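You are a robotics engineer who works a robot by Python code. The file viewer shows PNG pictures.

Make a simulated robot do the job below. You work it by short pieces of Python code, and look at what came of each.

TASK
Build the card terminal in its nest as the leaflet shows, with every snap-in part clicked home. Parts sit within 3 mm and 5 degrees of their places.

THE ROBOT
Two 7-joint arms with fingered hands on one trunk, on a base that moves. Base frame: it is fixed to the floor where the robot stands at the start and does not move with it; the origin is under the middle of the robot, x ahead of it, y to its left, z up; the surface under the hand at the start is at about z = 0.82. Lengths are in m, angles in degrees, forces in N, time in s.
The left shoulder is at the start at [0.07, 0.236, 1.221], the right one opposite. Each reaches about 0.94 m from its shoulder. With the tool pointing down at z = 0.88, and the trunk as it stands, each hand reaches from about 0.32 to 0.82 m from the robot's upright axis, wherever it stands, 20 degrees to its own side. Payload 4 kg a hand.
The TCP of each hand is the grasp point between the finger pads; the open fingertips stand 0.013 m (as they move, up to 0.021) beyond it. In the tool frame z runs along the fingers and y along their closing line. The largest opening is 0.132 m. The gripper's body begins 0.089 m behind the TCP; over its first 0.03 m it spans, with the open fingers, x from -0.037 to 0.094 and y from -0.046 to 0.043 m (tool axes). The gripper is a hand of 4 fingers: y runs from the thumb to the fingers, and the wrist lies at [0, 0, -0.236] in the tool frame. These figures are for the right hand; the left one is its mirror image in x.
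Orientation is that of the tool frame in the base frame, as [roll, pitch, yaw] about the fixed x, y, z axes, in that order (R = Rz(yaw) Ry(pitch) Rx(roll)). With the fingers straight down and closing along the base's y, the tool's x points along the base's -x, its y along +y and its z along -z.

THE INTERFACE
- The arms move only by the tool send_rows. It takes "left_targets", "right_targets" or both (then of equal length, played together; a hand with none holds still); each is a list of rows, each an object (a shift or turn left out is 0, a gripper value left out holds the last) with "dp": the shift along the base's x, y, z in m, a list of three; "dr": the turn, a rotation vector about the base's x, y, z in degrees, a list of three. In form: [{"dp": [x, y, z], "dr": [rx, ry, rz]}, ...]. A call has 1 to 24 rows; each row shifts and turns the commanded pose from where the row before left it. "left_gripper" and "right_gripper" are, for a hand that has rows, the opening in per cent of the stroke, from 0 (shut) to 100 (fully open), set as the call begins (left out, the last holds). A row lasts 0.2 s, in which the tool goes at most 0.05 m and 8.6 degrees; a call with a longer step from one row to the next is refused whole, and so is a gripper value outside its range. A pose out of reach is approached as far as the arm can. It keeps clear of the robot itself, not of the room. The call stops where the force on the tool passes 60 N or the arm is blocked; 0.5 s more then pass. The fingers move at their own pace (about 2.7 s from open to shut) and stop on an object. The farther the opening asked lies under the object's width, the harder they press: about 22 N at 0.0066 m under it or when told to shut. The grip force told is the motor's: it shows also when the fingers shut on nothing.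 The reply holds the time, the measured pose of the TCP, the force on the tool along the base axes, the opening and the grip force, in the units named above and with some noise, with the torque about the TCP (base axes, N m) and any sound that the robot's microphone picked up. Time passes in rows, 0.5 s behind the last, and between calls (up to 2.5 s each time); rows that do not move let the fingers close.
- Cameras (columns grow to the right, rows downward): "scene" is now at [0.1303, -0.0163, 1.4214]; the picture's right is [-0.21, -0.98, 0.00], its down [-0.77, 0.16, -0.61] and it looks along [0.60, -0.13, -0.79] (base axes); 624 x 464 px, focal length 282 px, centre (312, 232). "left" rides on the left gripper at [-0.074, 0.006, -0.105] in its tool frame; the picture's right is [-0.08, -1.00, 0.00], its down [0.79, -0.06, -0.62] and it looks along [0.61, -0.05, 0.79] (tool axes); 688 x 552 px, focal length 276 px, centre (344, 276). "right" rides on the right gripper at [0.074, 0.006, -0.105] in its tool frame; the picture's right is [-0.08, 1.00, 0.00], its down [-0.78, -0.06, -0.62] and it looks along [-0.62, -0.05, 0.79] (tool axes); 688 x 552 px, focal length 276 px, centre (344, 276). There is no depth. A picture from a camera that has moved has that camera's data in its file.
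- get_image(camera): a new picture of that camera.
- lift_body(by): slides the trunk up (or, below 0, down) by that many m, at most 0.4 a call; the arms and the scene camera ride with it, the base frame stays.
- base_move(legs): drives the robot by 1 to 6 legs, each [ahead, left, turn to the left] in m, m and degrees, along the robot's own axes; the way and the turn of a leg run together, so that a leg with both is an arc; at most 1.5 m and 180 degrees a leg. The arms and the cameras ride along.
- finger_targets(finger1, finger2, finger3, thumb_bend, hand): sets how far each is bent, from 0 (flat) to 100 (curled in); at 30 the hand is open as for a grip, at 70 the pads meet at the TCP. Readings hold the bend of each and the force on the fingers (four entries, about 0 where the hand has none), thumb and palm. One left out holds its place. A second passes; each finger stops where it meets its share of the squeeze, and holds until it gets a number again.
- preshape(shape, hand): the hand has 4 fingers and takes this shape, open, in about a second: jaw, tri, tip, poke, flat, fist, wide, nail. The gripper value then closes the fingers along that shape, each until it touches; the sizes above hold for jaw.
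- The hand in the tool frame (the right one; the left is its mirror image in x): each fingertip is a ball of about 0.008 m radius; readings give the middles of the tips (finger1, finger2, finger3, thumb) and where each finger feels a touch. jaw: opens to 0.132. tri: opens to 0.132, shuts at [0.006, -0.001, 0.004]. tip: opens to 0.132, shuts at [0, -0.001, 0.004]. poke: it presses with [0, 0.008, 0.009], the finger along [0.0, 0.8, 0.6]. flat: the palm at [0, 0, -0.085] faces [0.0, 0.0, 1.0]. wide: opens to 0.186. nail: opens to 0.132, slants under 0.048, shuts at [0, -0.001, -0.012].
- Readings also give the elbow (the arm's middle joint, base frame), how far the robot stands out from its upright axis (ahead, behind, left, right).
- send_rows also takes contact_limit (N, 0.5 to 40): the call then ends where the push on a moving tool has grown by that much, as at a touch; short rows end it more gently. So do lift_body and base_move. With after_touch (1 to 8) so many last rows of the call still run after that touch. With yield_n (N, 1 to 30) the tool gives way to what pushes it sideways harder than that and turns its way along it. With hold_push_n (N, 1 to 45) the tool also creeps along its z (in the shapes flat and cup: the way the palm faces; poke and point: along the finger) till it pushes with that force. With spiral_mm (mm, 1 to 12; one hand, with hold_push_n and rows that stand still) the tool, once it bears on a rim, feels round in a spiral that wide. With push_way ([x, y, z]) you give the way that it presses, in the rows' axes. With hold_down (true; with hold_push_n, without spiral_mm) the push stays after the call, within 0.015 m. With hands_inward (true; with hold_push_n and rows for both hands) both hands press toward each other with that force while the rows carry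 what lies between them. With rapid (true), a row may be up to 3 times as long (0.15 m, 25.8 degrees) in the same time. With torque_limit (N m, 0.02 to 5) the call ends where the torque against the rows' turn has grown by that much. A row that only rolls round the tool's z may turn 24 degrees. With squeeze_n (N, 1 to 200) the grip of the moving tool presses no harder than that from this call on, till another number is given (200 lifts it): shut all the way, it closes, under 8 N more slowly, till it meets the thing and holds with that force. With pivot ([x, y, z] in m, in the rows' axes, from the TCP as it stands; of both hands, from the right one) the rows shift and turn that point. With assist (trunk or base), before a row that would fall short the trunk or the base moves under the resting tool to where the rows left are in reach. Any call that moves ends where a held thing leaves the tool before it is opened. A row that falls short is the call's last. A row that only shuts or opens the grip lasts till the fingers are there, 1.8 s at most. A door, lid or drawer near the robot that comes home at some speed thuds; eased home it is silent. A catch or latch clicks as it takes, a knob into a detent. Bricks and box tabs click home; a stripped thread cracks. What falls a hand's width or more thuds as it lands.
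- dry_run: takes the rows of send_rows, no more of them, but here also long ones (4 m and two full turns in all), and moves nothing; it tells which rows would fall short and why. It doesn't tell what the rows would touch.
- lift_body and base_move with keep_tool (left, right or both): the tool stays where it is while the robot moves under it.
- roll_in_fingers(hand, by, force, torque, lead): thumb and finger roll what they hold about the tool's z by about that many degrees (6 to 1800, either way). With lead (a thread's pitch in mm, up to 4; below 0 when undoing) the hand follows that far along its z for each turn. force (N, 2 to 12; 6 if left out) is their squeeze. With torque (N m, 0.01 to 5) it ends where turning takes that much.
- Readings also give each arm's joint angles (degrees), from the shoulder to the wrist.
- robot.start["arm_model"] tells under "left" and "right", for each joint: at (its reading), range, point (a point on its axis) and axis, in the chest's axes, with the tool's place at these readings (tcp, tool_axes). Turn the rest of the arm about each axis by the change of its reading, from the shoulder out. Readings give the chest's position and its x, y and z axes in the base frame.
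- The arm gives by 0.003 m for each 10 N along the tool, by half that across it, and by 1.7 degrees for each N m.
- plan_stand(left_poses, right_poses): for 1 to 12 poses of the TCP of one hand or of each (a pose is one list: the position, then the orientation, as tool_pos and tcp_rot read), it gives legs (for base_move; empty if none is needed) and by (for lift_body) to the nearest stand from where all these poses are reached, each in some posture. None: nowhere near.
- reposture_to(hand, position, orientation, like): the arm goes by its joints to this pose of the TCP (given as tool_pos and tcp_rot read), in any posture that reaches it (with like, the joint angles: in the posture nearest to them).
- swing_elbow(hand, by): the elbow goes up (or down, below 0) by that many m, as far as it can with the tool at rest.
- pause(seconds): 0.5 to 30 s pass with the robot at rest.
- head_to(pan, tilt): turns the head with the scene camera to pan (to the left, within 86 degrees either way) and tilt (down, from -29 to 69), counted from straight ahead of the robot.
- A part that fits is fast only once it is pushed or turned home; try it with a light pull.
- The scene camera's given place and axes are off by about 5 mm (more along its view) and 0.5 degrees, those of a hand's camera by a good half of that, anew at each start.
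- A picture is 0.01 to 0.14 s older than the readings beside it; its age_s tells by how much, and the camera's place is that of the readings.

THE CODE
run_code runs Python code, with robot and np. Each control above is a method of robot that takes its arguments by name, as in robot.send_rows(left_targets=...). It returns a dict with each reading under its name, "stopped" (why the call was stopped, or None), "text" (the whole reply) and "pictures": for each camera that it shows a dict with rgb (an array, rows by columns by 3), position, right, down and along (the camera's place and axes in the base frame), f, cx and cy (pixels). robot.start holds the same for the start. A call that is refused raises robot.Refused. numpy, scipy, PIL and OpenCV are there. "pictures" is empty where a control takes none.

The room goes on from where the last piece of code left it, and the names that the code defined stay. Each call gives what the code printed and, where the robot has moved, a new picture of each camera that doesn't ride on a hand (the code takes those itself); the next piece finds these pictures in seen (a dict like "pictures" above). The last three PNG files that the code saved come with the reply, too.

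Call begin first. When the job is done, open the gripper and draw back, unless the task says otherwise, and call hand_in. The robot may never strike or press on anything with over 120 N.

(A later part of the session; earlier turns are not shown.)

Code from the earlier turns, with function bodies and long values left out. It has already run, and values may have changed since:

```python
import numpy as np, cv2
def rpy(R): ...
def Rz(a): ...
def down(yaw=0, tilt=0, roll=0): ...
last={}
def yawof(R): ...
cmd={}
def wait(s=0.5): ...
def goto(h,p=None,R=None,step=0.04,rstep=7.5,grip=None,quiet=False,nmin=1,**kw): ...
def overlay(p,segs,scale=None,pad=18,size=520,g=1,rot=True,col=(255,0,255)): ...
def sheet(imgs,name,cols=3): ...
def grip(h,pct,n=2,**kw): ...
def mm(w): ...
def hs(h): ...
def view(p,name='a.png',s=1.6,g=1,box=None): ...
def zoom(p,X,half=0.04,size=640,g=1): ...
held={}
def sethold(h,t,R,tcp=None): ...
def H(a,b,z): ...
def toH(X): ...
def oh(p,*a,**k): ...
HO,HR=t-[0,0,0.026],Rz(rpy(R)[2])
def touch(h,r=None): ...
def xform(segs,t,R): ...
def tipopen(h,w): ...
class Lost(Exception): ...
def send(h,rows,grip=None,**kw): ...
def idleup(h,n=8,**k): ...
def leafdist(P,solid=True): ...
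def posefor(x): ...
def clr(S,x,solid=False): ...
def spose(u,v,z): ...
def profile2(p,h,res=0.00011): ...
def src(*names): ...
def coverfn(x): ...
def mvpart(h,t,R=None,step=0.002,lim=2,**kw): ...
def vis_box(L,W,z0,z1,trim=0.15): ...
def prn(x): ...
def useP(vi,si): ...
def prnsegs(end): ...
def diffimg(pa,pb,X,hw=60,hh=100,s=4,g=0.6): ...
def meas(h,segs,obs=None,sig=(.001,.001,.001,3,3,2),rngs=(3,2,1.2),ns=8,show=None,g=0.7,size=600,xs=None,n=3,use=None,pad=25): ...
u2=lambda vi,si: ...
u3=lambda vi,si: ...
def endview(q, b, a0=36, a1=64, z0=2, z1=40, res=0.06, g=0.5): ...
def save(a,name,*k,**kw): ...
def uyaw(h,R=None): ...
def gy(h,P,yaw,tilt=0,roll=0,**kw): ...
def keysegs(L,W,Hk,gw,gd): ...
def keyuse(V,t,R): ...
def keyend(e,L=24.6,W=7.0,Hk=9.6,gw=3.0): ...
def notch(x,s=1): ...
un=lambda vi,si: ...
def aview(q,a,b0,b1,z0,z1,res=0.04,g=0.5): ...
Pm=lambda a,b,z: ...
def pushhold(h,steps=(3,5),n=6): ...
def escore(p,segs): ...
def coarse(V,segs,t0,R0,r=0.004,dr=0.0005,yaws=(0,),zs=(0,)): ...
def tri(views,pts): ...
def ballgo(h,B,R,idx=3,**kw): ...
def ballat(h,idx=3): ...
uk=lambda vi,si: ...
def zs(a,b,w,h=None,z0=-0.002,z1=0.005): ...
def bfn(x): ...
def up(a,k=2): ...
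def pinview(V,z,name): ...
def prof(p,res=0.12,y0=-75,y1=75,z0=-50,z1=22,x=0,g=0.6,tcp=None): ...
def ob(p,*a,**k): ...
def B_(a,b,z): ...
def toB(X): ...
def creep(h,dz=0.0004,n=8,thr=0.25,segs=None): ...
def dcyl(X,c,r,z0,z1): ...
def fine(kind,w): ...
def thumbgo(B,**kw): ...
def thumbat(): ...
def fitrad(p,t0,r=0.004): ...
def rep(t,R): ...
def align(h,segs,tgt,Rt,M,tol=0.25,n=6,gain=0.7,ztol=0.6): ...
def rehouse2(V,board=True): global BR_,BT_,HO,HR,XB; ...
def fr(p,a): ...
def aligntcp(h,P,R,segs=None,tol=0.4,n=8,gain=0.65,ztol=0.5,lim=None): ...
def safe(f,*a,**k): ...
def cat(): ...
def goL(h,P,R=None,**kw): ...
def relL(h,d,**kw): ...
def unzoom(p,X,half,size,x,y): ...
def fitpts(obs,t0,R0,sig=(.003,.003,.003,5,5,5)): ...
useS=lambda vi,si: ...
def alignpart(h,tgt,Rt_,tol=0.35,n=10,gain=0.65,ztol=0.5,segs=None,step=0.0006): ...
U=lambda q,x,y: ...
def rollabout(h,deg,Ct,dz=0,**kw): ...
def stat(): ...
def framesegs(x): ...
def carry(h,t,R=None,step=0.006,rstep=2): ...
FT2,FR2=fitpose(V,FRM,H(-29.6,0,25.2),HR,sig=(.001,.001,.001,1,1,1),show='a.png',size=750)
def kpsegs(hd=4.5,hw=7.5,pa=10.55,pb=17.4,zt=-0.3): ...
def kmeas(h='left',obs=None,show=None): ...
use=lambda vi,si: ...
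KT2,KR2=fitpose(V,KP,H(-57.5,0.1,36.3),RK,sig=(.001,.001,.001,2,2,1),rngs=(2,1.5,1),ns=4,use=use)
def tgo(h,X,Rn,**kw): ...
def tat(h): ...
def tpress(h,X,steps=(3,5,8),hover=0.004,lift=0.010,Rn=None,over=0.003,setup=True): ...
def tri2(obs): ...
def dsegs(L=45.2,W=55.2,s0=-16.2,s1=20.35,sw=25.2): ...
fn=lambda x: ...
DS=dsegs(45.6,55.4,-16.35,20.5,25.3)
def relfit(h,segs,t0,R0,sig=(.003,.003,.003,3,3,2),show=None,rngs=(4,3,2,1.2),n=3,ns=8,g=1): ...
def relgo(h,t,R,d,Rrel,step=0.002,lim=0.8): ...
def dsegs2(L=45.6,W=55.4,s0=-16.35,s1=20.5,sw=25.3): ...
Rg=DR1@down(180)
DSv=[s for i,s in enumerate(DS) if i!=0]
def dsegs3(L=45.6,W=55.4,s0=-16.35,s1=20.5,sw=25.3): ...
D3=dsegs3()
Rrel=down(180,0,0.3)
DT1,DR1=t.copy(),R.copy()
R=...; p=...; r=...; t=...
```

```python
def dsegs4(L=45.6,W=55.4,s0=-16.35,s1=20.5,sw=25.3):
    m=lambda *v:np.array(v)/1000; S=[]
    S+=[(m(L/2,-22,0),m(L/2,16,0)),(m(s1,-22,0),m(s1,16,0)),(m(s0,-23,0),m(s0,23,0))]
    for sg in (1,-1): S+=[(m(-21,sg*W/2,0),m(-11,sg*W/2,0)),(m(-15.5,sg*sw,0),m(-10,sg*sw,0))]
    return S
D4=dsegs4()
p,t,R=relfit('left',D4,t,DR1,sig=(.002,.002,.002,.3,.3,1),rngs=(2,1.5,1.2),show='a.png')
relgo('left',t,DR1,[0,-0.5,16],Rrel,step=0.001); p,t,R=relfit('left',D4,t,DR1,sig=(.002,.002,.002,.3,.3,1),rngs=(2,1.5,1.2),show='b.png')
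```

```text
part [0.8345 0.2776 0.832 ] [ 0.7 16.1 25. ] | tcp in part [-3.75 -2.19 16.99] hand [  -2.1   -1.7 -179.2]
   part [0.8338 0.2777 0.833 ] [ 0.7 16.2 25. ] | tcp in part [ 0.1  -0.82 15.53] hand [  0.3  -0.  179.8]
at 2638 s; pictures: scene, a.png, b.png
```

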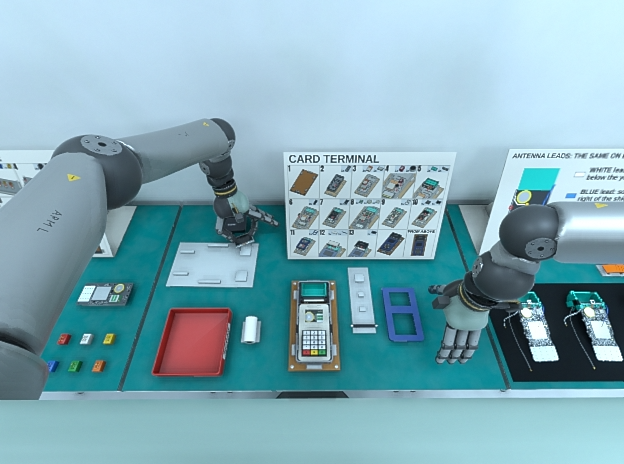

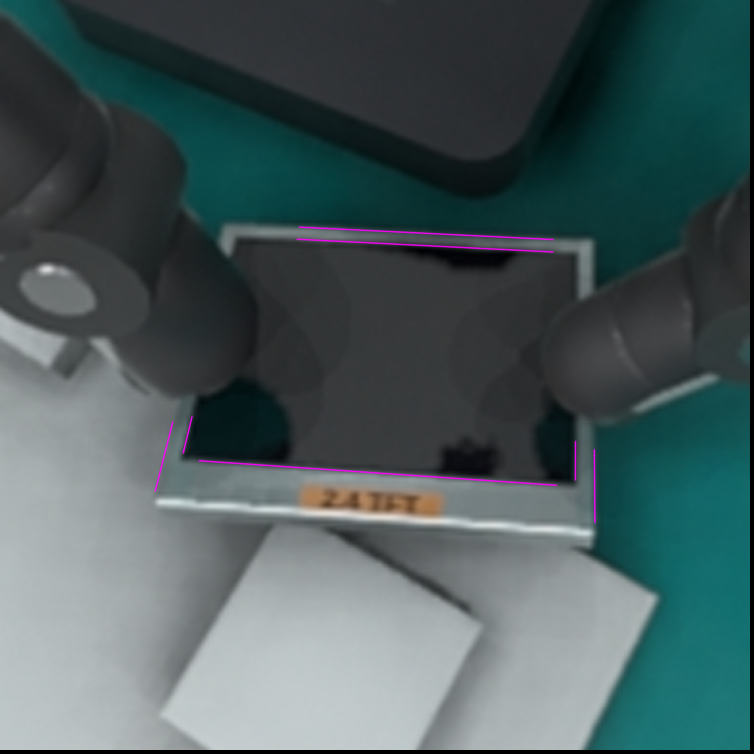

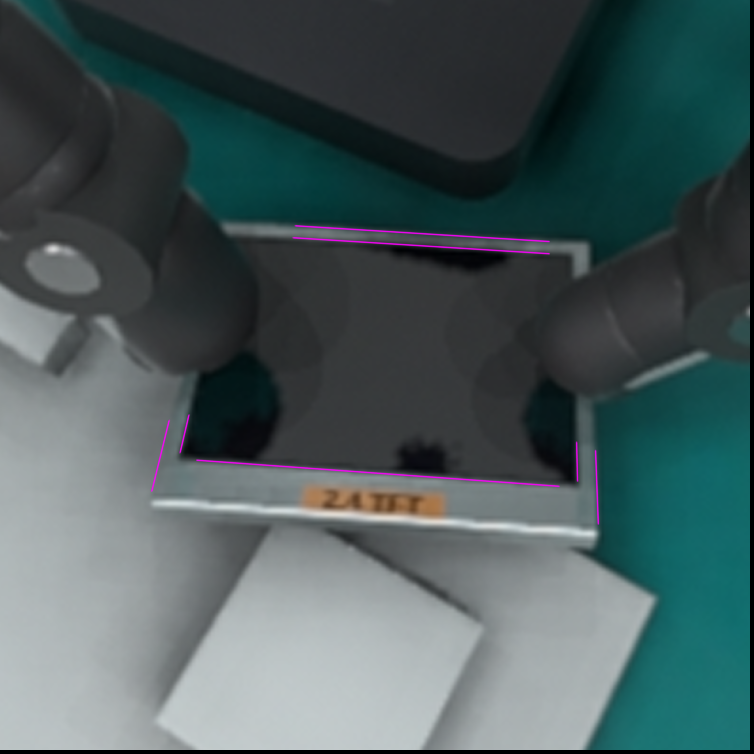

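```python
DT1=t.copy(); nrm=DR1[:,2]
for i in range(12):
    r=goto('left',cmd['left'][0]-nrm*0.0005,None,quiet=True); wait(0.5)
    ff=last['left_finger forces']; print(i,ff)
    if max(ff[1],ff[4])>0.3: break
touch('left'); p,t,R=relfit('left',D4,t,DR1,sig=(.002,.002,.002,1.5,1,1),rngs=(2,1.5,1.2),show='b.png')
```

```text
0 [0.1, 0.0, 0.0, 0.0, 0.1, 0.1]
1 [0.0, 0.0, 0.0, 0.0, 0.1, 0.0]
2 [0.0, 0.0, 0.1, 0.0, 0.0, 0.1]
3 [0.0, 0.0, 0.0, 0.0, 0.0, 0.1]
4 [0.0, 0.2, 0.1, 0.0, 0.0, 0.0]
5 [0.1, 0.2, 0.1, 0.0, 0.0, 0.0]
6 [0.0, 0.7, 0.1, 0.1, 0.3, 0.0]
    ['left_mean force: [-0.15, -0.38, 0.61]', 'left_touch: [-, [0.0056, 0.0247, 0.0144], -, -]']
   part [0.8344 0.2766 0.8327] [ 2.3 18.1 24.8] | tcp in part [ 0.43  0.52 13.2 ] hand [  1.9   2.  180. ]
at 2644 s; pictures: scene, b.png
```

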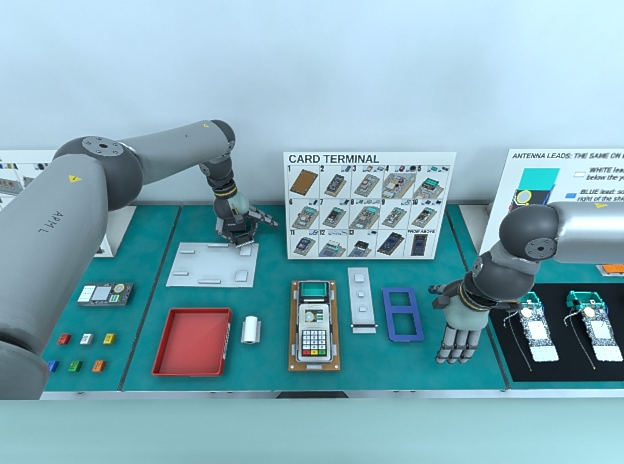

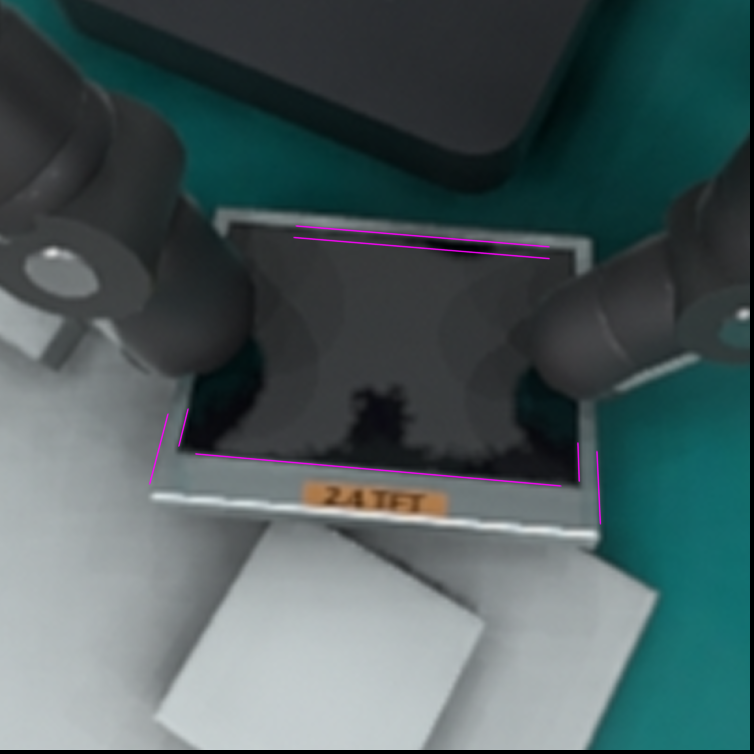

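```python
goto('left',cmd['left'][0]+nrm*0.005,None,step=0.001,quiet=True); wait(0.5)
grip('left',mm(44),4); hs('left')
p,t,R=relfit('left',D4,DT1,DR1,sig=(.002,.002,.002,.5,.5,1),rngs=(3,2,1.2),show='a.png')
relgo('left',t,R,[0,-2.7,17],Rrel,step=0.001); p,t,R=relfit('left',D4,t,R,sig=(.002,.002,.002,.3,.3,1),rngs=(2,1.5,1.2),show='b.png')
```

```text
left tip w 0.0442 gf 0.0 ff [0.0, 0.1, 0.1, 0.0, 0.0, 0.1] tips [[-22.7, 103.2, -11.9], [0.2, 30.1, 5.4], [23.7, 99.6, -8.2], [-0.4, -31.8, 3.2]]
   part [0.8332 0.2766 0.8339] [ 0.7 16.1 25. ] | tcp in part [ 0.96 -0.15 16.82] hand [  0.3  -0.1 179.8]
   part [0.8331 0.2767 0.834 ] [ 0.8 16.1 24.9] | tcp in part [-0.08 -2.78 17.03] hand [  0.3  -0.1 179.9]
at 2650 s; pictures: scene, a.png, b.png
```

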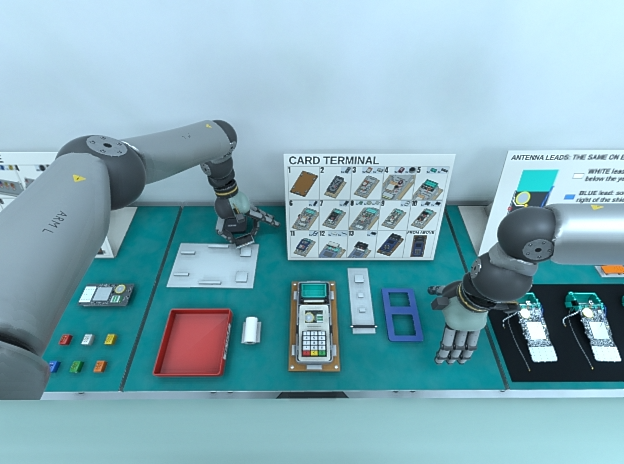

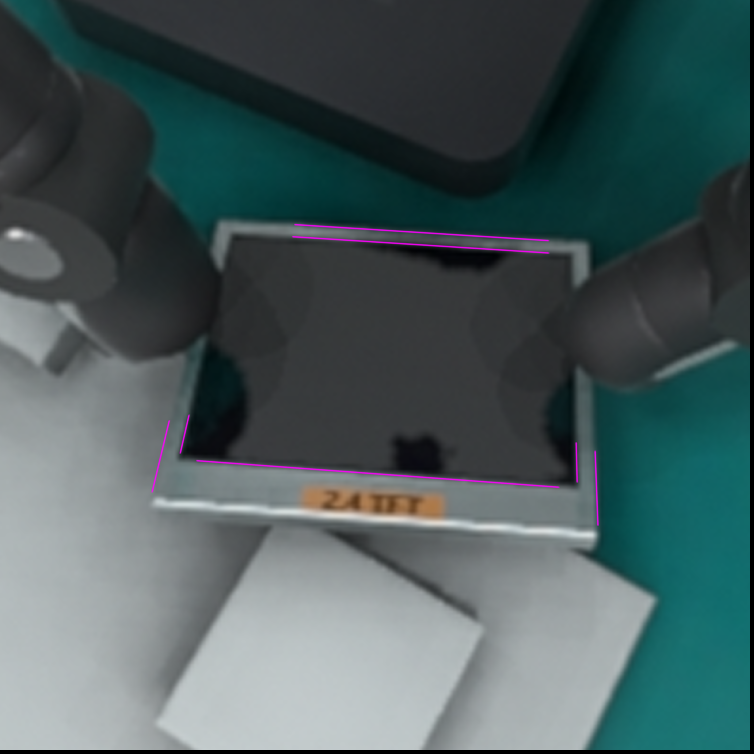

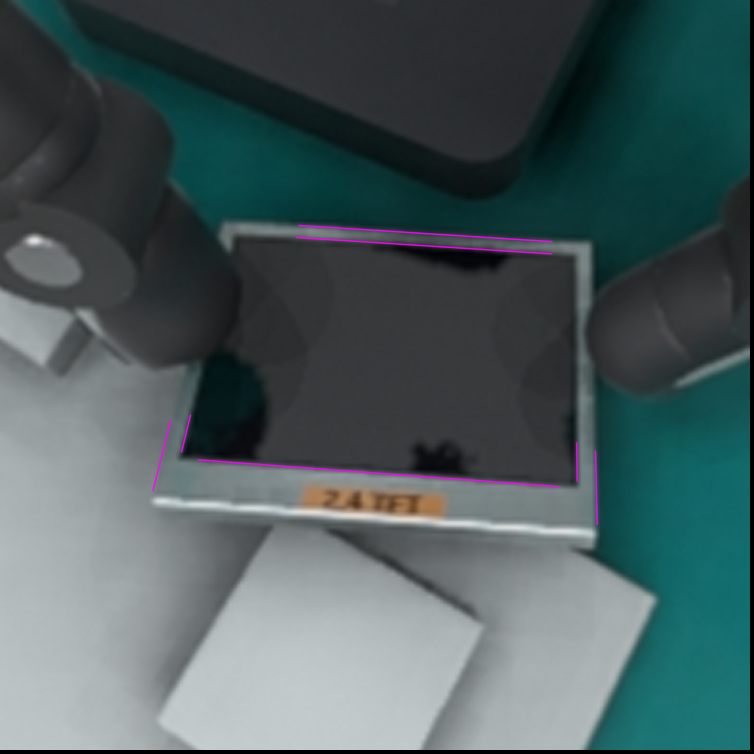

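```python
DT1,DR1=t.copy(),R.copy(); nrm=DR1[:,2]
Rrel=down(180,0,-0.3)
relgo('left',t,R,[0,-2.7,14.5],Rrel,step=0.0007,lim=0.6); p,t,R=relfit('left',D4,t,R,sig=(.002,.002,.002,.3,.3,1),rngs=(2,1.5,1.2))
z0=(DR1.T@(cmd['left'][0]-t))[2]*1e3
for i in range(8):
    if z0<12.2: break
    r=goto('left',cmd['left'][0]-nrm*0.0005,None,quiet=True); wait(0.5); z0-=0.5
    ff=last['left_finger forces']; print(round(z0,1),ff)
    if max(ff[1],ff[4])>0.5: break
touch('left'); p,t,R=relfit('left',D4,t,DR1,sig=(.002,.002,.002,2,2,1),rngs=(2,1.5,1.2),show='b.png')
```

```text
part [0.8341 0.2779 0.8324] [ 0.7 16.1 24.9] | tcp in part [-0.45 -2.3  14.36] hand [  -0.2    0.1 -180. ]
13.9 [0.0, 0.0, 0.1, 0.0, 0.1, 0.0]
13.4 [0.0, 0.0, 0.0, 0.0, 0.0, 0.0]
12.9 [0.0, 0.0, 0.0, 0.0, 0.0, 0.0]
12.4 [0.0, 0.0, 0.1, 0.1, 0.1, 0.0]
11.9 [0.1, 0.1, 0.1, 0.0, 0.0, 0.1]
    ['left_mean force: [-0.01, -0.11, -0.25]']
   part [0.8338 0.2773 0.8329] [ 1.1 16.  25.1] | tcp in part [ 0.06 -2.92 12.34] hand [  0.1   0.  179.8]
at 2658 s; pictures: scene, b.png
```

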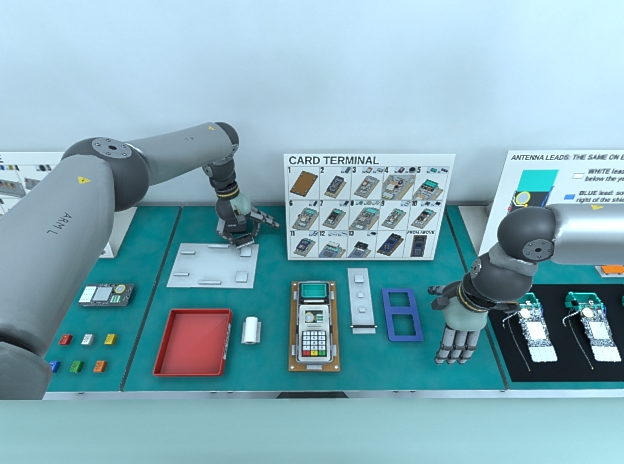

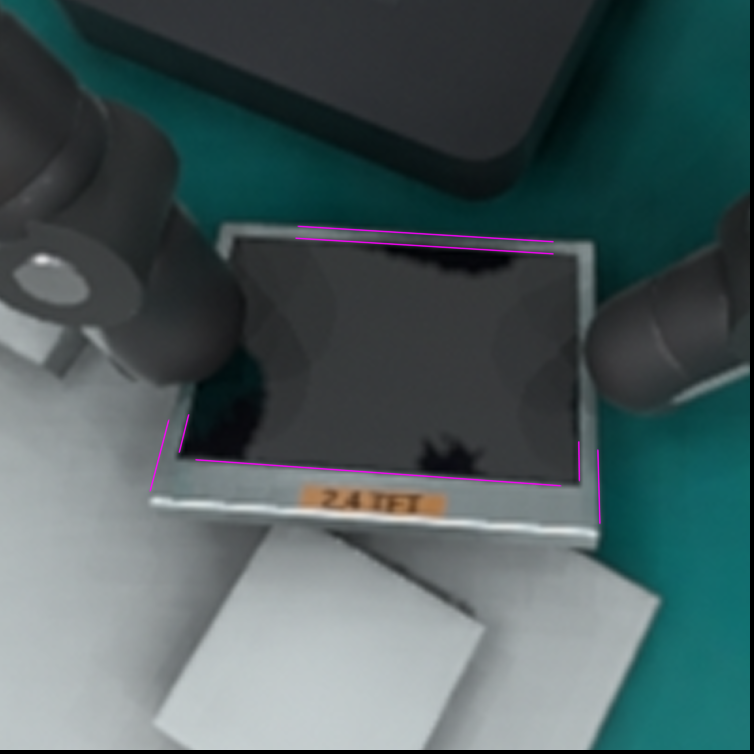

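```python
for i in range(5):
    r=goto('left',cmd['left'][0]-nrm*0.0005,None,quiet=True); wait(0.5)
    ff=last['left_finger forces']; print(ff)
    p,t,R=relfit('left',D4,t,DR1,sig=(.002,.002,.002,2,2,1),rngs=(2,1.5,1.2),show='b.png')
    if max(ff[1],ff[4])>0.25 or abs(rpy(DR1.T@R)[0])>1: break
touch('left')
```

```text
[0.0, 0.1, 0.1, 0.1, 0.0, 0.1]
   part [0.8338 0.2773 0.833 ] [ 0.8 16.1 24.9] | tcp in part [ 0.08 -3.01 12.29] hand [ -0.1   0.1 180. ]
[0.1, 0.0, 0.1, 0.1, 0.0, 0.1]
   part [0.8338 0.2774 0.8328] [ 1.  16.1 25. ] | tcp in part [ 0.66 -2.86 11.41] hand [  0.    0.1 179.9]
[0.0, 0.1, 0.0, 0.0, 0.0, 0.0]
   part [0.8337 0.2775 0.8329] [ 0.9 16.1 25. ] | tcp in part [ 0.67 -2.88 11.36] hand [ -0.1   0.1 179.9]
[0.0, 0.0, 0.0, 0.0, 0.1, 0.0]
   part [0.8336 0.2772 0.8334] [ 1.  16.1 25.1] | tcp in part [ 0.76 -2.56 10.81] hand [  0.1   0.1 179.8]
[0.1, 0.0, 0.0, 0.1, 0.1, 0.0]
   part [0.8336 0.2772 0.8334] [ 0.9 16.1 25.1] | tcp in part [ 0.78 -2.58 10.79] hand [ -0.1   0.1 179.8]
    ['left_mean force: [0.25, 0.19, 0.29]']
at 2664 s; pictures: scene, b.png
```

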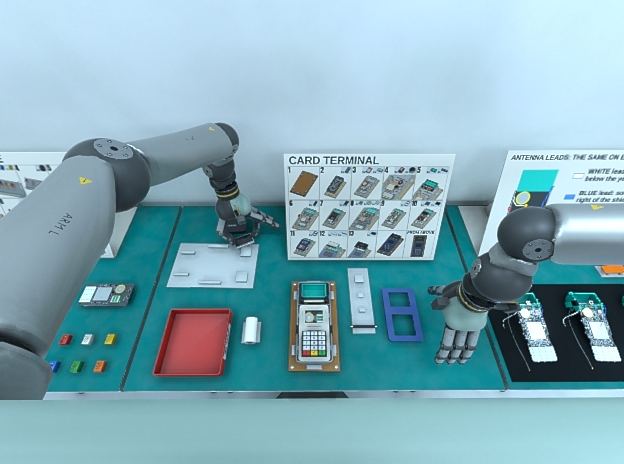

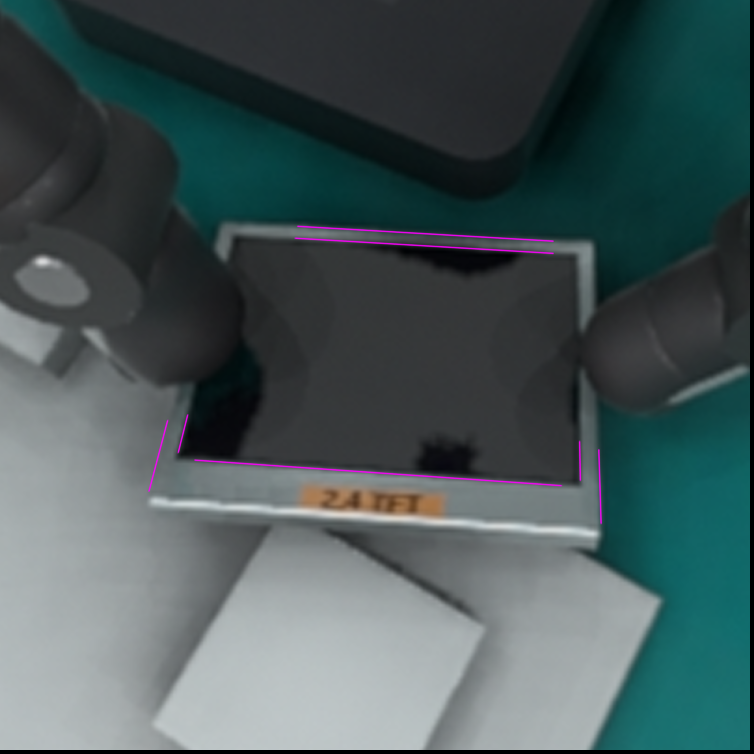

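```python
for i in range(5):
    r=goto('left',cmd['left'][0]-nrm*0.0006,None,quiet=True); wait(0.5)
    ff=last['left_finger forces']; print(ff)
    p,t,R=relfit('left',D4,t,DR1,sig=(.002,.002,.002,2,2,1),rngs=(2,1.5,1.2),show='b.png')
    if max(ff[1],ff[4])>0.25 or abs(rpy(DR1.T@R)[0])>1: break
touch('left')
```

```text
[0.0, 0.2, 0.0, 0.0, 1.3, 0.1]
   part [0.8337 0.2779 0.8336] [ 0.  19.5 25.4] | tcp in part [-0.38 -3.21 10.97] hand [ -1.1   3.5 179.5]
    ['left_mean force: [1.06, 0.35, 1.24]', 'left_touch: [-, [0.0, 0.0239, 0.0097], -, [-0.0004, -0.0316, 0.0131]]']
at 2666 s; pictures: scene, b.png
```

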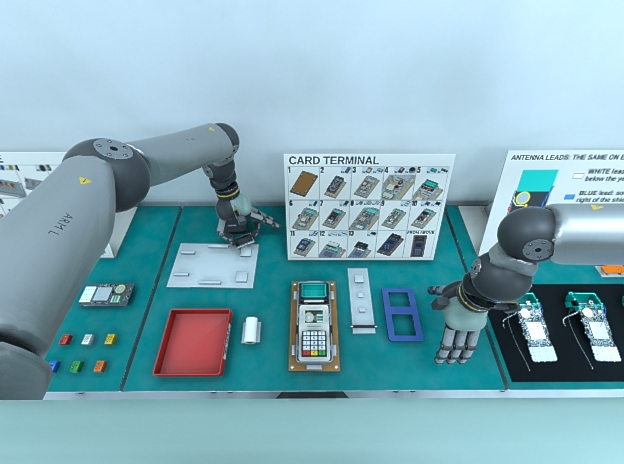

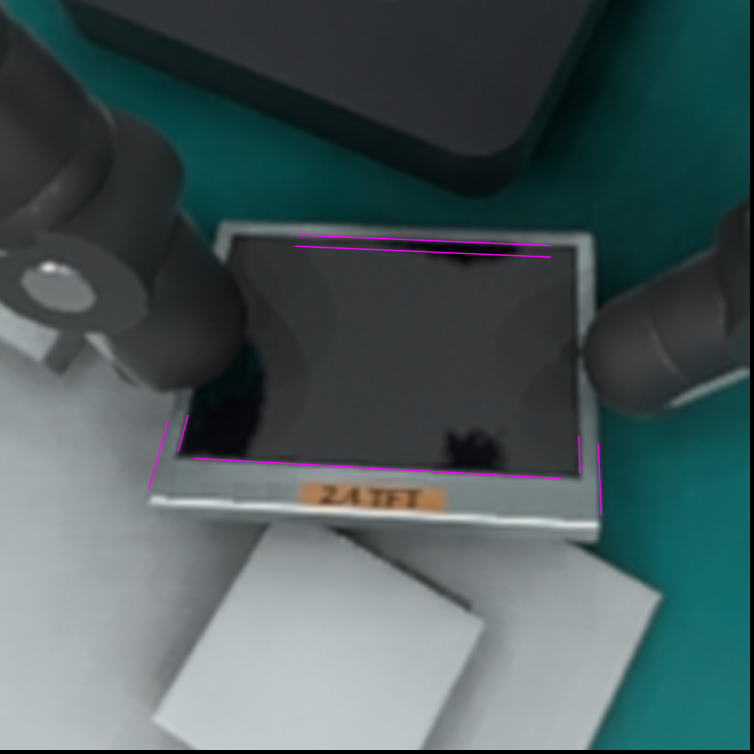

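```python
safe(lambda:grip('left',mm(26),9,squeeze_n=5)); wait(0.5); hs('left'); touch('left')
p,t,R=relfit('left',D4,DT1,DR1,sig=(.002,.002,.002,2,2,2),rngs=(3,2,1.2),show='b.png')
```

```text
left tip w 0.0376 gf 5.1 ff [0.0, 5.8, 0.0, 0.0, 6.0, 0.0] tips [[-22.9, 83.0, 0.7], [-0.5, 25.6, 4.5], [22.9, 91.4, -1.6], [0.1, -27.4, 2.9]]
    ['left_mean force: [0.11, 0.64, 3.81]', 'left_touch: [-, [-0.0001, 0.0248, 0.0126], -, [-0.0016, -0.03, 0.0124]]']
   part [0.8339 0.2776 0.8341] [ 0.8 15.4 24.4] | tcp in part [ 0.55 -2.13 10.62] hand [   0.    -0.6 -179.5]
at 2669 s; pictures: scene, b.png
```

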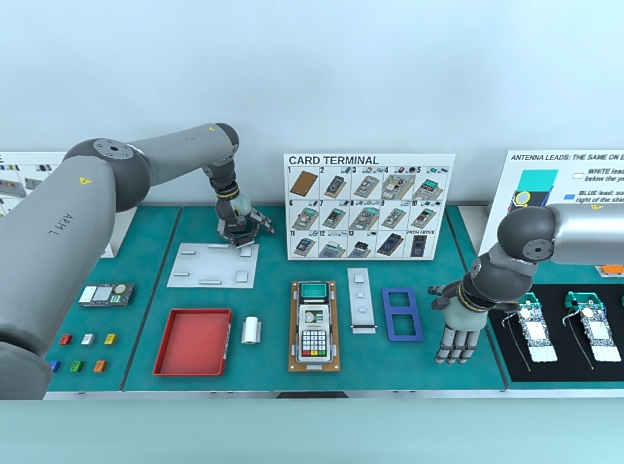

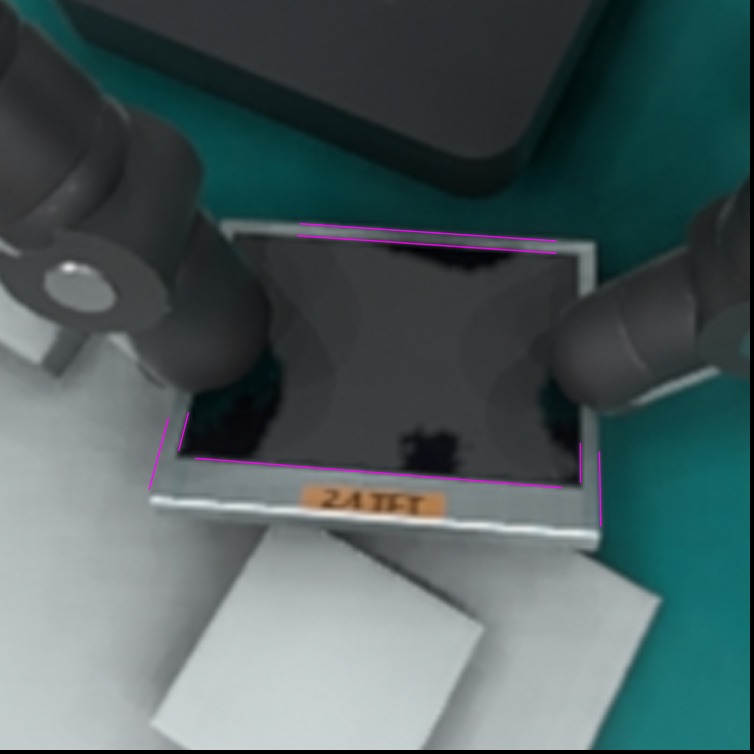

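```python
sethold('left',t,R)
def dmeas(show=None,xs=None):
    V,t,R=meas('left',D4,sig=(.0015,.0015,.0015,3,3,2),rngs=(2,1.5,1.2),show=show,g=1,xs=xs); print('   held',(held['left'][0]*1e3).round(2),np.round(yawof(held['left'][1].T),1)); return V,t,R
try:
    goto('left',cmd['left'][0]+nrm*0.004,None,step=0.001,quiet=True); wait(0.5); hs('left'); touch('left'); dmeas('a.png')
except Lost as e: print(e)
```

```text
left tip w 0.0375 gf 4.8 ff [0.0, 4.0, 0.1, 0.0, 4.2, 0.0] tips [[-23.1, 82.7, 1.5], [-0.5, 25.6, 4.5], [22.9, 91.4, -1.6], [0.1, -27.4, 2.9]]
    ['left_mean force: [0.05, -0.12, -0.01]', 'left_touch: [-, [-0.0007, 0.0243, 0.014], -, [-0.001, -0.0302, 0.0143]]']
   part H [245.18 207.4    6.1 ] rpy [ 1.39 15.61 24.72] | slip [ 0.04 -0.16 -0.34] [0.5 0.4 0.2] | tcp [249.1 206.9  16.5] ff [0.0, 4.0, 0.0, 0.0, 4.2, 0.0]
   held [-0.36 -1.96 10.96] [   0.5   -0.4 -179.9]
at 2671 s; pictures: scene, a.png
```

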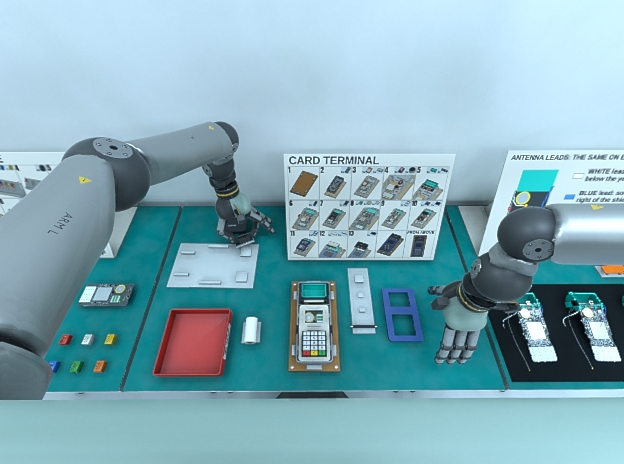

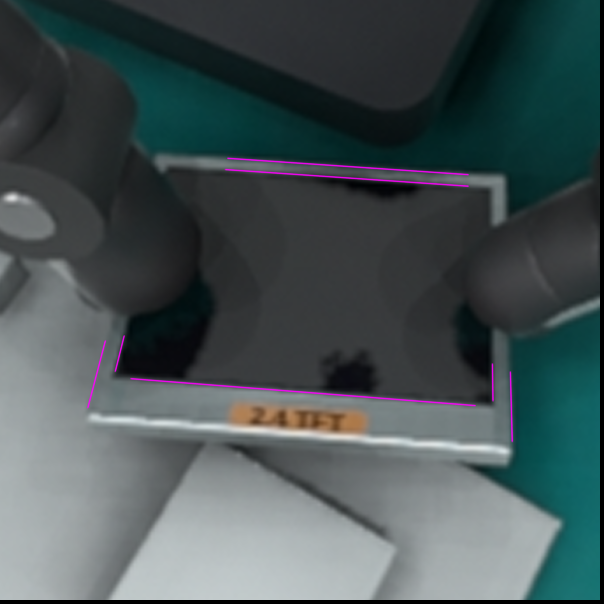

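```python
k=1.011; D4=dsegs4(45.6*k,55.4*k,-16.35*k,20.5*k,25.3*k); DS=dsegs(45.6*k,55.4*k,-16.35*k,20.5*k,25.3*k)
held['left']=(np.array([0.00045,-0.00205,0.01225]),held['left'][1])
rows=[{'dp':d} for d in [[0,0,0.006],[0,0,-0.006],[0,0.003,0],[0,-0.003,0],[0,-0.003,0],[0,0.003,0],[-0.003,0,0.003],[0.003,0,-0.003]]]*2
try:
    dmeas()
    for i in range(2):
        send('left',rows); wait(0.5); touch('left'); dmeas()
    idleup('left'); hs('left'); dmeas()
except Lost as e: print(e)
```

```text
part H [245.52 207.7    4.63] rpy [ 1.34 15.6  24.71] | slip [ 0.    0.03 -0.01] [-0. -0.  0.] | tcp [249.1 206.9  16.5] ff [0.0, 4.0, 0.1, 0.0, 4.2, 0.1]
   held [ 0.47 -2.08 12.26] [   0.5   -0.4 -179.9]
    ['left_mean force: [0.16, 0.06, 0.01]', 'left_touch: [-, [0.0004, 0.0247, 0.014], -, [-0.0008, -0.0297, 0.0139]]']
   part H [246.23 206.87   5.12] rpy [ 1.63 15.53 24.94] | slip [ 0.01  0.04 -0.15] [0.3 0.  0.1] | tcp [249.8 206.   17.1] ff [0.0, 4.0, 0.1, 0.1, 4.0, 0.0]
   held [ 0.53 -2.11 12.39] [  0.7  -0.5 179.9]
    ['left_mean force: [0.16, 0.05, 0.27]', 'left_touch: [-, [-0.0001, 0.0248, 0.0142], -, [-0.0006, -0.0295, 0.0144]]']
   part H [246.5  206.91   4.66] rpy [ 1.86 15.51 25.1 ] | slip [-0.01  0.02 -0.06] [0.2 0.1 0.1] | tcp [250.1 206.   16.7] ff [0.1, 3.8, 0.0, 0.0, 4.1, 0.1]
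   held [ 0.55 -2.13 12.45] [  0.9  -0.5 179.7]
   idle z [-0.0131  0.0013] calls 8
    left fingers w 0.1197 gf 3.5 ff [0.0, 4.0, 0.0, 0.0, 4.0, 0.0] tips [[-23.0, 104.5, -13.1], [-0.5, 25.6, 4.5], [22.6, 84.8, 1.3], [0.1, -27.4, 2.9]]
   part H [246.48 206.95   4.61] rpy [ 1.94 15.54 25.11] | slip [ 0.01  0.01 -0.05] [ 0.1  0.1 -0. ] | tcp [250.1 206.   16.7] ff [0.0, 3.9, 0.0, 0.1, 4.0, 0.0]
   held [ 0.58 -2.14 12.5 ] [  1.   -0.5 179.7]
at 2689 s; pictures: scene
```

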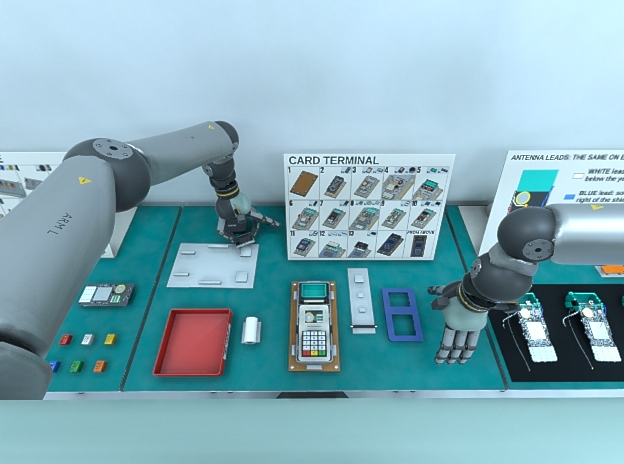

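```python
try:
    grip('left',mm(22),3,squeeze_n=8); touch('left'); V,t,R=dmeas()
    carry('left',t+[-0.003,0,0.008],None,step=0.002)
    carry('left',[0.80,0.278,0.8445],Rz(0),step=0.005,rstep=3); wait(0.5); dmeas()
    carry('left',[0.69,0.27,0.846],step=0.008); carry('left',[0.665,0.235,0.872],step=0.005); wait(0.5); dmeas()
    carry('left',[0.60,0.15,0.872],step=0.008); carry('left',H(6.1,0,42),HR,step=0.007); wait(0.5); touch('left'); V,t,R=dmeas('a.png')
    view(V[0],'b.png',1.6)
except Lost as e: print(e)
```

```text
['left_mean force: [-0.32, -0.07, -0.26]', 'left_touch: [-, [0.0001, 0.0249, 0.0144], -, [-0.0012, -0.0309, 0.0142]]']
   part H [246.37 206.99   4.47] rpy [ 0.94 15.88 24.53] | slip [-0.12  0.08 -0.13] [-1.  -0.1 -0.3] | tcp [250.1 206.   16.7] ff [0.0, 6.9, 0.0, 0.1, 6.9, 0.0]
   held [ 0.54 -2.26 12.64] [   0.1   -0.1 -179.7]
   part H [209.82 209.43  15.18] rpy [-0.96  0.32 -0.13] | slip [-0.19 -0.01  0.29] [-0.8  0.1 -0.4] | tcp [209.6 207.2  27.5] ff [0.1, 6.6, 0.0, 0.0, 6.8, 0.0]
   held [ 0.34 -2.25 12.36] [  -0.7    0.  -179.3]
   part H [ 76.54 166.61  42.94] rpy [-0.66  0.34  0.16] | slip [ 0.    0.   -0.11] [ 0.2 -0.1  0.3] | tcp [ 76.3 164.4  55.4] ff [0.0, 6.6, 0.1, 0.0, 6.7, 0.0]
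   held [ 0.35 -2.25 12.47] [  -0.5   -0.  -179.6]
    ['left_mean force: [-0.25, -0.01, -0.18]', 'left_touch: [-, [0.0011, 0.0248, 0.0135], -, [-0.0004, -0.0311, 0.0138]]']
   part H [ 5.33 -1.67 41.71] rpy [0.92 0.35 0.67] | slip [-0.06  0.03  0.03] [0.9 0.4 0.5] | tcp [ 5.1 -4.1 54.1] ff [0.0, 6.5, 0.0, 0.0, 6.7, 0.0]
   held [ 0.29 -2.28 12.44] [  0.4   0.4 179.8]
at 2710 s; pictures: scene, a.png, b.png
```

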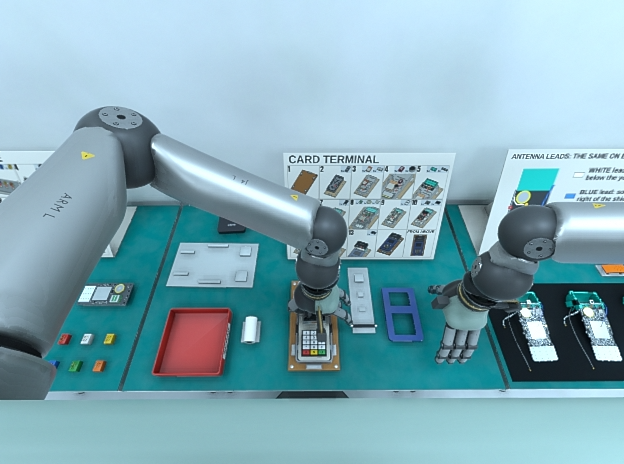

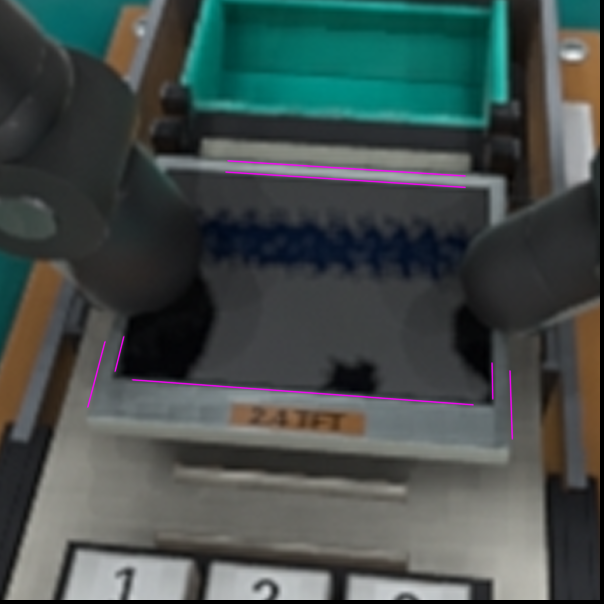

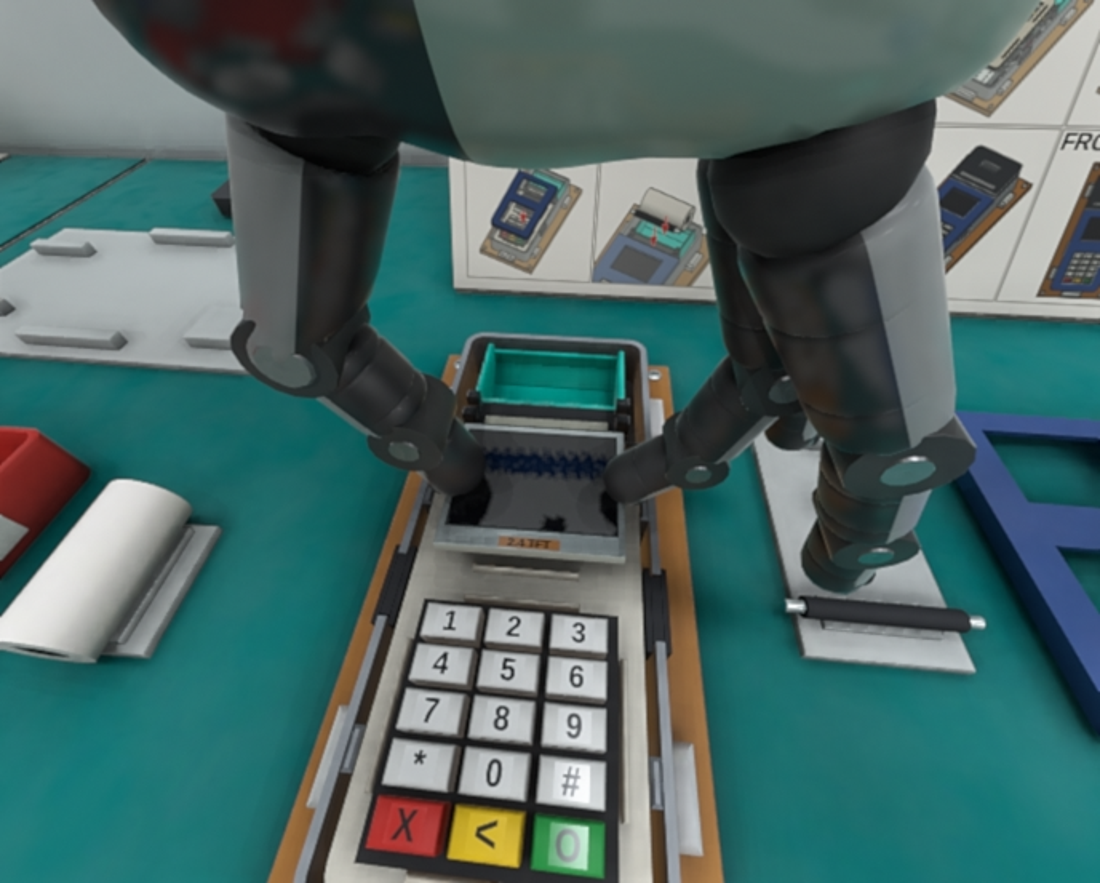

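```python
m=lambda *v:np.array(v)/1000
FS=xform([(m(-55,35.6,0),m(8,35.6,0)),(m(-55,-35.6,0),m(8,-35.6,0))],FT2,HR@Rz(-0.3))
def keytops(t,R,cam):
    # key top edges that face away from the camera
    S=[]; c=R.T@(cam-t)*1e3
    for r in range(-2,3):
        for k in (-1,0,1):
            a=r*10.585; b=k*17.5
            for sg in (1,-1):
                if sg*(a+sg*4.25-c[0])>0: S.append((m(a+sg*4.25,b-5,-0.3),m(a+sg*4.25,b+5,-0.3)))
                if sg*(b+sg*7.5-c[1])>0: S.append((m(a-3,b+sg*7.5,-0.6),m(a+3,b+sg*7.5,-0.6)))
    return xform(S,t,R)
KR2=HR@Rz(-0.27)
XS=FS+keytops(KT2,KR2,V[0]['position'])
V,t,R=dmeas(xs=XS)
print(V[0]['sd'])
sheet([overlay(V[0],XS+xform(D4,t,R),size=900)],'a.png')
save(np.hstack([oh(V[0],-45,20,-45,45,z,res=0.13) for z in (25.2,28.5)]),'b.png',1)
```

```text
part H [ 4.95 -1.36 41.72] rpy [1.04 0.31 0.71] | slip [ 0.01  0.01 -0.01] [0.1 0.  0.1] | tcp [ 4.7 -3.8 54.1] ff [0.1, 6.6, 0.0, 0.1, 6.7, 0.1]
   held [ 0.29 -2.28 12.44] [  0.5   0.4 179.8]
[0.0286 0.0327 0.0854]
at 2711 s; pictures: scene, a.png, b.png
```

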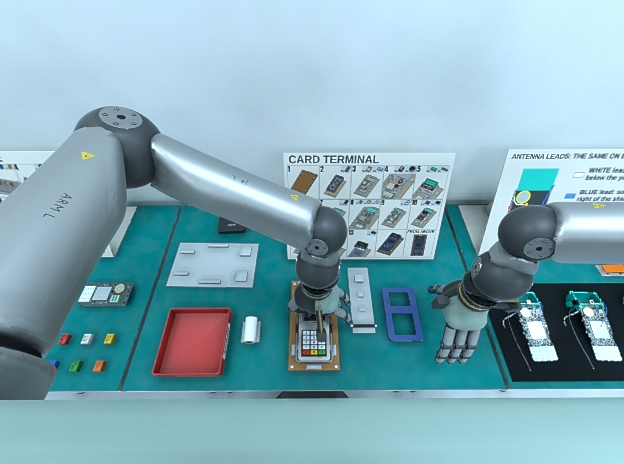

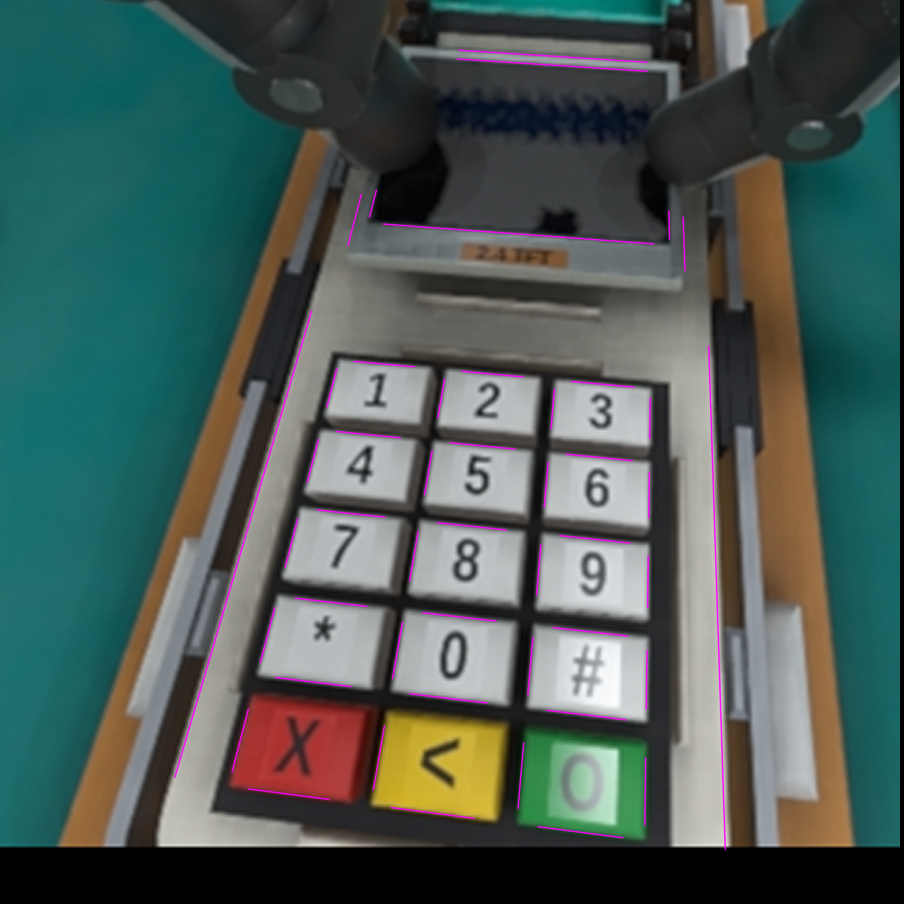

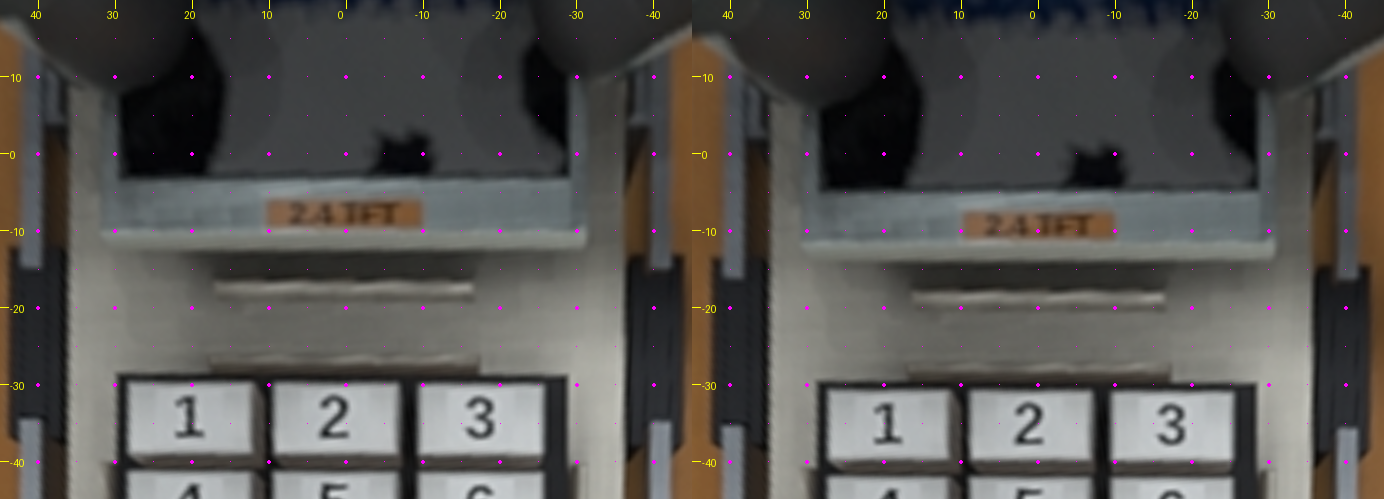

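```python
RD=HR@Rz(-0.3); TG=np.array([6.1,-0.1,35.5])
try:
    mvpart('left',H(*TG),RD,step=0.001,lim=1.2); wait(0.5); V,t,R=dmeas(xs=XS)
    for i in range(5):
        e=toH(t)-TG
        if np.abs(e[:2]).max()<0.3: break
        mvpart('left',t-HR@(e*[0.7,0.7,0.5])/1000,RD,step=0.0006,lim=None); wait(0.5); V,t,R=dmeas(xs=XS)
    r=mvpart('left',H(6.1,-0.1,28),RD,step=0.0006,lim=1.0); wait(0.5); touch('left'); V,t,R=dmeas(xs=XS)
except Lost as e: print(e)
save(zoom(V[0],H(0,0,28),0.05,850),'a.png',1); hs('left')
```

```text
part H [ 6.49 -0.71 35.77] rpy [-0.26 -0.29 -0.59] | slip [-0.18 -0.04  0.45] [-0.5 -0.3 -0.3] | tcp [ 6.3 -2.9 47.8] ff [0.1, 6.7, 0.0, 0.0, 6.7, 0.0]
   held [ 0.11 -2.24 11.99] [   0.     0.1 -179.9]
   part H [ 6.52 -0.36 35.68] rpy [-0.48 -0.33 -0.82] | slip [-0.   -0.01  0.  ] [-0.2 -0.  -0.2] | tcp [ 6.3 -2.5 47.7] ff [0.0, 6.5, 0.0, 0.0, 6.7, 0.1]
   held [ 0.11 -2.23 11.99] [  -0.2    0.1 -179.7]
   part H [ 6.54  0.05 35.33] rpy [-0.56 -0.18 -0.71] | slip [ 0.31  0.07 -0.53] [-0.6 -0.4 -0.4] | tcp [ 6.2 -2.3 47.8] ff [0.0, 6.6, 0.0, 0.1, 6.8, 0.0]
   held [ 0.42 -2.3  12.52] [  -0.8   -0.3 -179.4]
   part H [ 6.52 -0.1  35.79] rpy [-0.09 -0.11 -0.23] | slip [ 0.04  0.01 -0.06] [-0.2 -0.  -0.1] | tcp [ 6.1 -2.6 48.3] ff [0.1, 6.5, 0.1, 0.0, 6.7, 0.1]
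   held [ 0.46 -2.3  12.59] [  -0.9   -0.4 -179.3]
   part H [ 5.45  0.33 35.11] rpy [-0.04 -0.03 -0.26] | slip [-0.06 -0.02  0.1 ] [0.1 0.1 0.1] | tcp [ 5.1 -2.1 47.6] ff [0.0, 6.6, 0.0, 0.0, 6.7, 0.1]
   held [ 0.4  -2.29 12.49] [  -0.9   -0.3 -179.3]
   part H [ 6.1  -0.33 35.36] rpy [-0.09 -0.11 -0.23] | slip [ 0.06  0.03 -0.09] [-0.1 -0.1 -0. ] | tcp [ 5.7 -2.8 47.9] ff [0.0, 6.6, 0.0, 0.0, 6.7, 0.0]
   held [ 0.46 -2.32 12.59] [  -0.9   -0.4 -179.3]
   >> stopped in row 6 (left hand): the force on the tool changed by as much as was asked; the commanded pose now lies on the row's line, as far along as the tool got
    ['left_touch: [-, [0.0004, 0.0253, 0.014], -, [-0.0013, -0.031, 0.0132]]']
    ['left_mean force: [0.07, -0.03, -0.09]', 'left_touch: [-, [0.0003, 0.0246, 0.0143], -, [-0.0013, -0.0304, 0.0143]]']
   part H [ 5.97 -0.49 33.74] rpy [ 0.99 -2.64  0.53] | slip [-0.08  0.07 -0.09] [ 1.1 -2.5  0.8] | tcp [ 5.7 -3.1 46.4] ff [0.0, 6.8, 0.0, 0.0, 6.6, 0.0]
   held [ 0.38 -2.39 12.67] [  0.1  -2.9 179.9]
    left tip w 0.0362 gf 8.0 ff [0.0, 6.8, 0.0, 0.0, 6.6, 0.0] tips [[-23.7, 78.5, 3.2], [-0.5, 25.6, 4.5], [23.5, 78.2, 3.0], [0.1, -27.4, 2.9]]
at 2724 s; pictures: scene, a.png
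```

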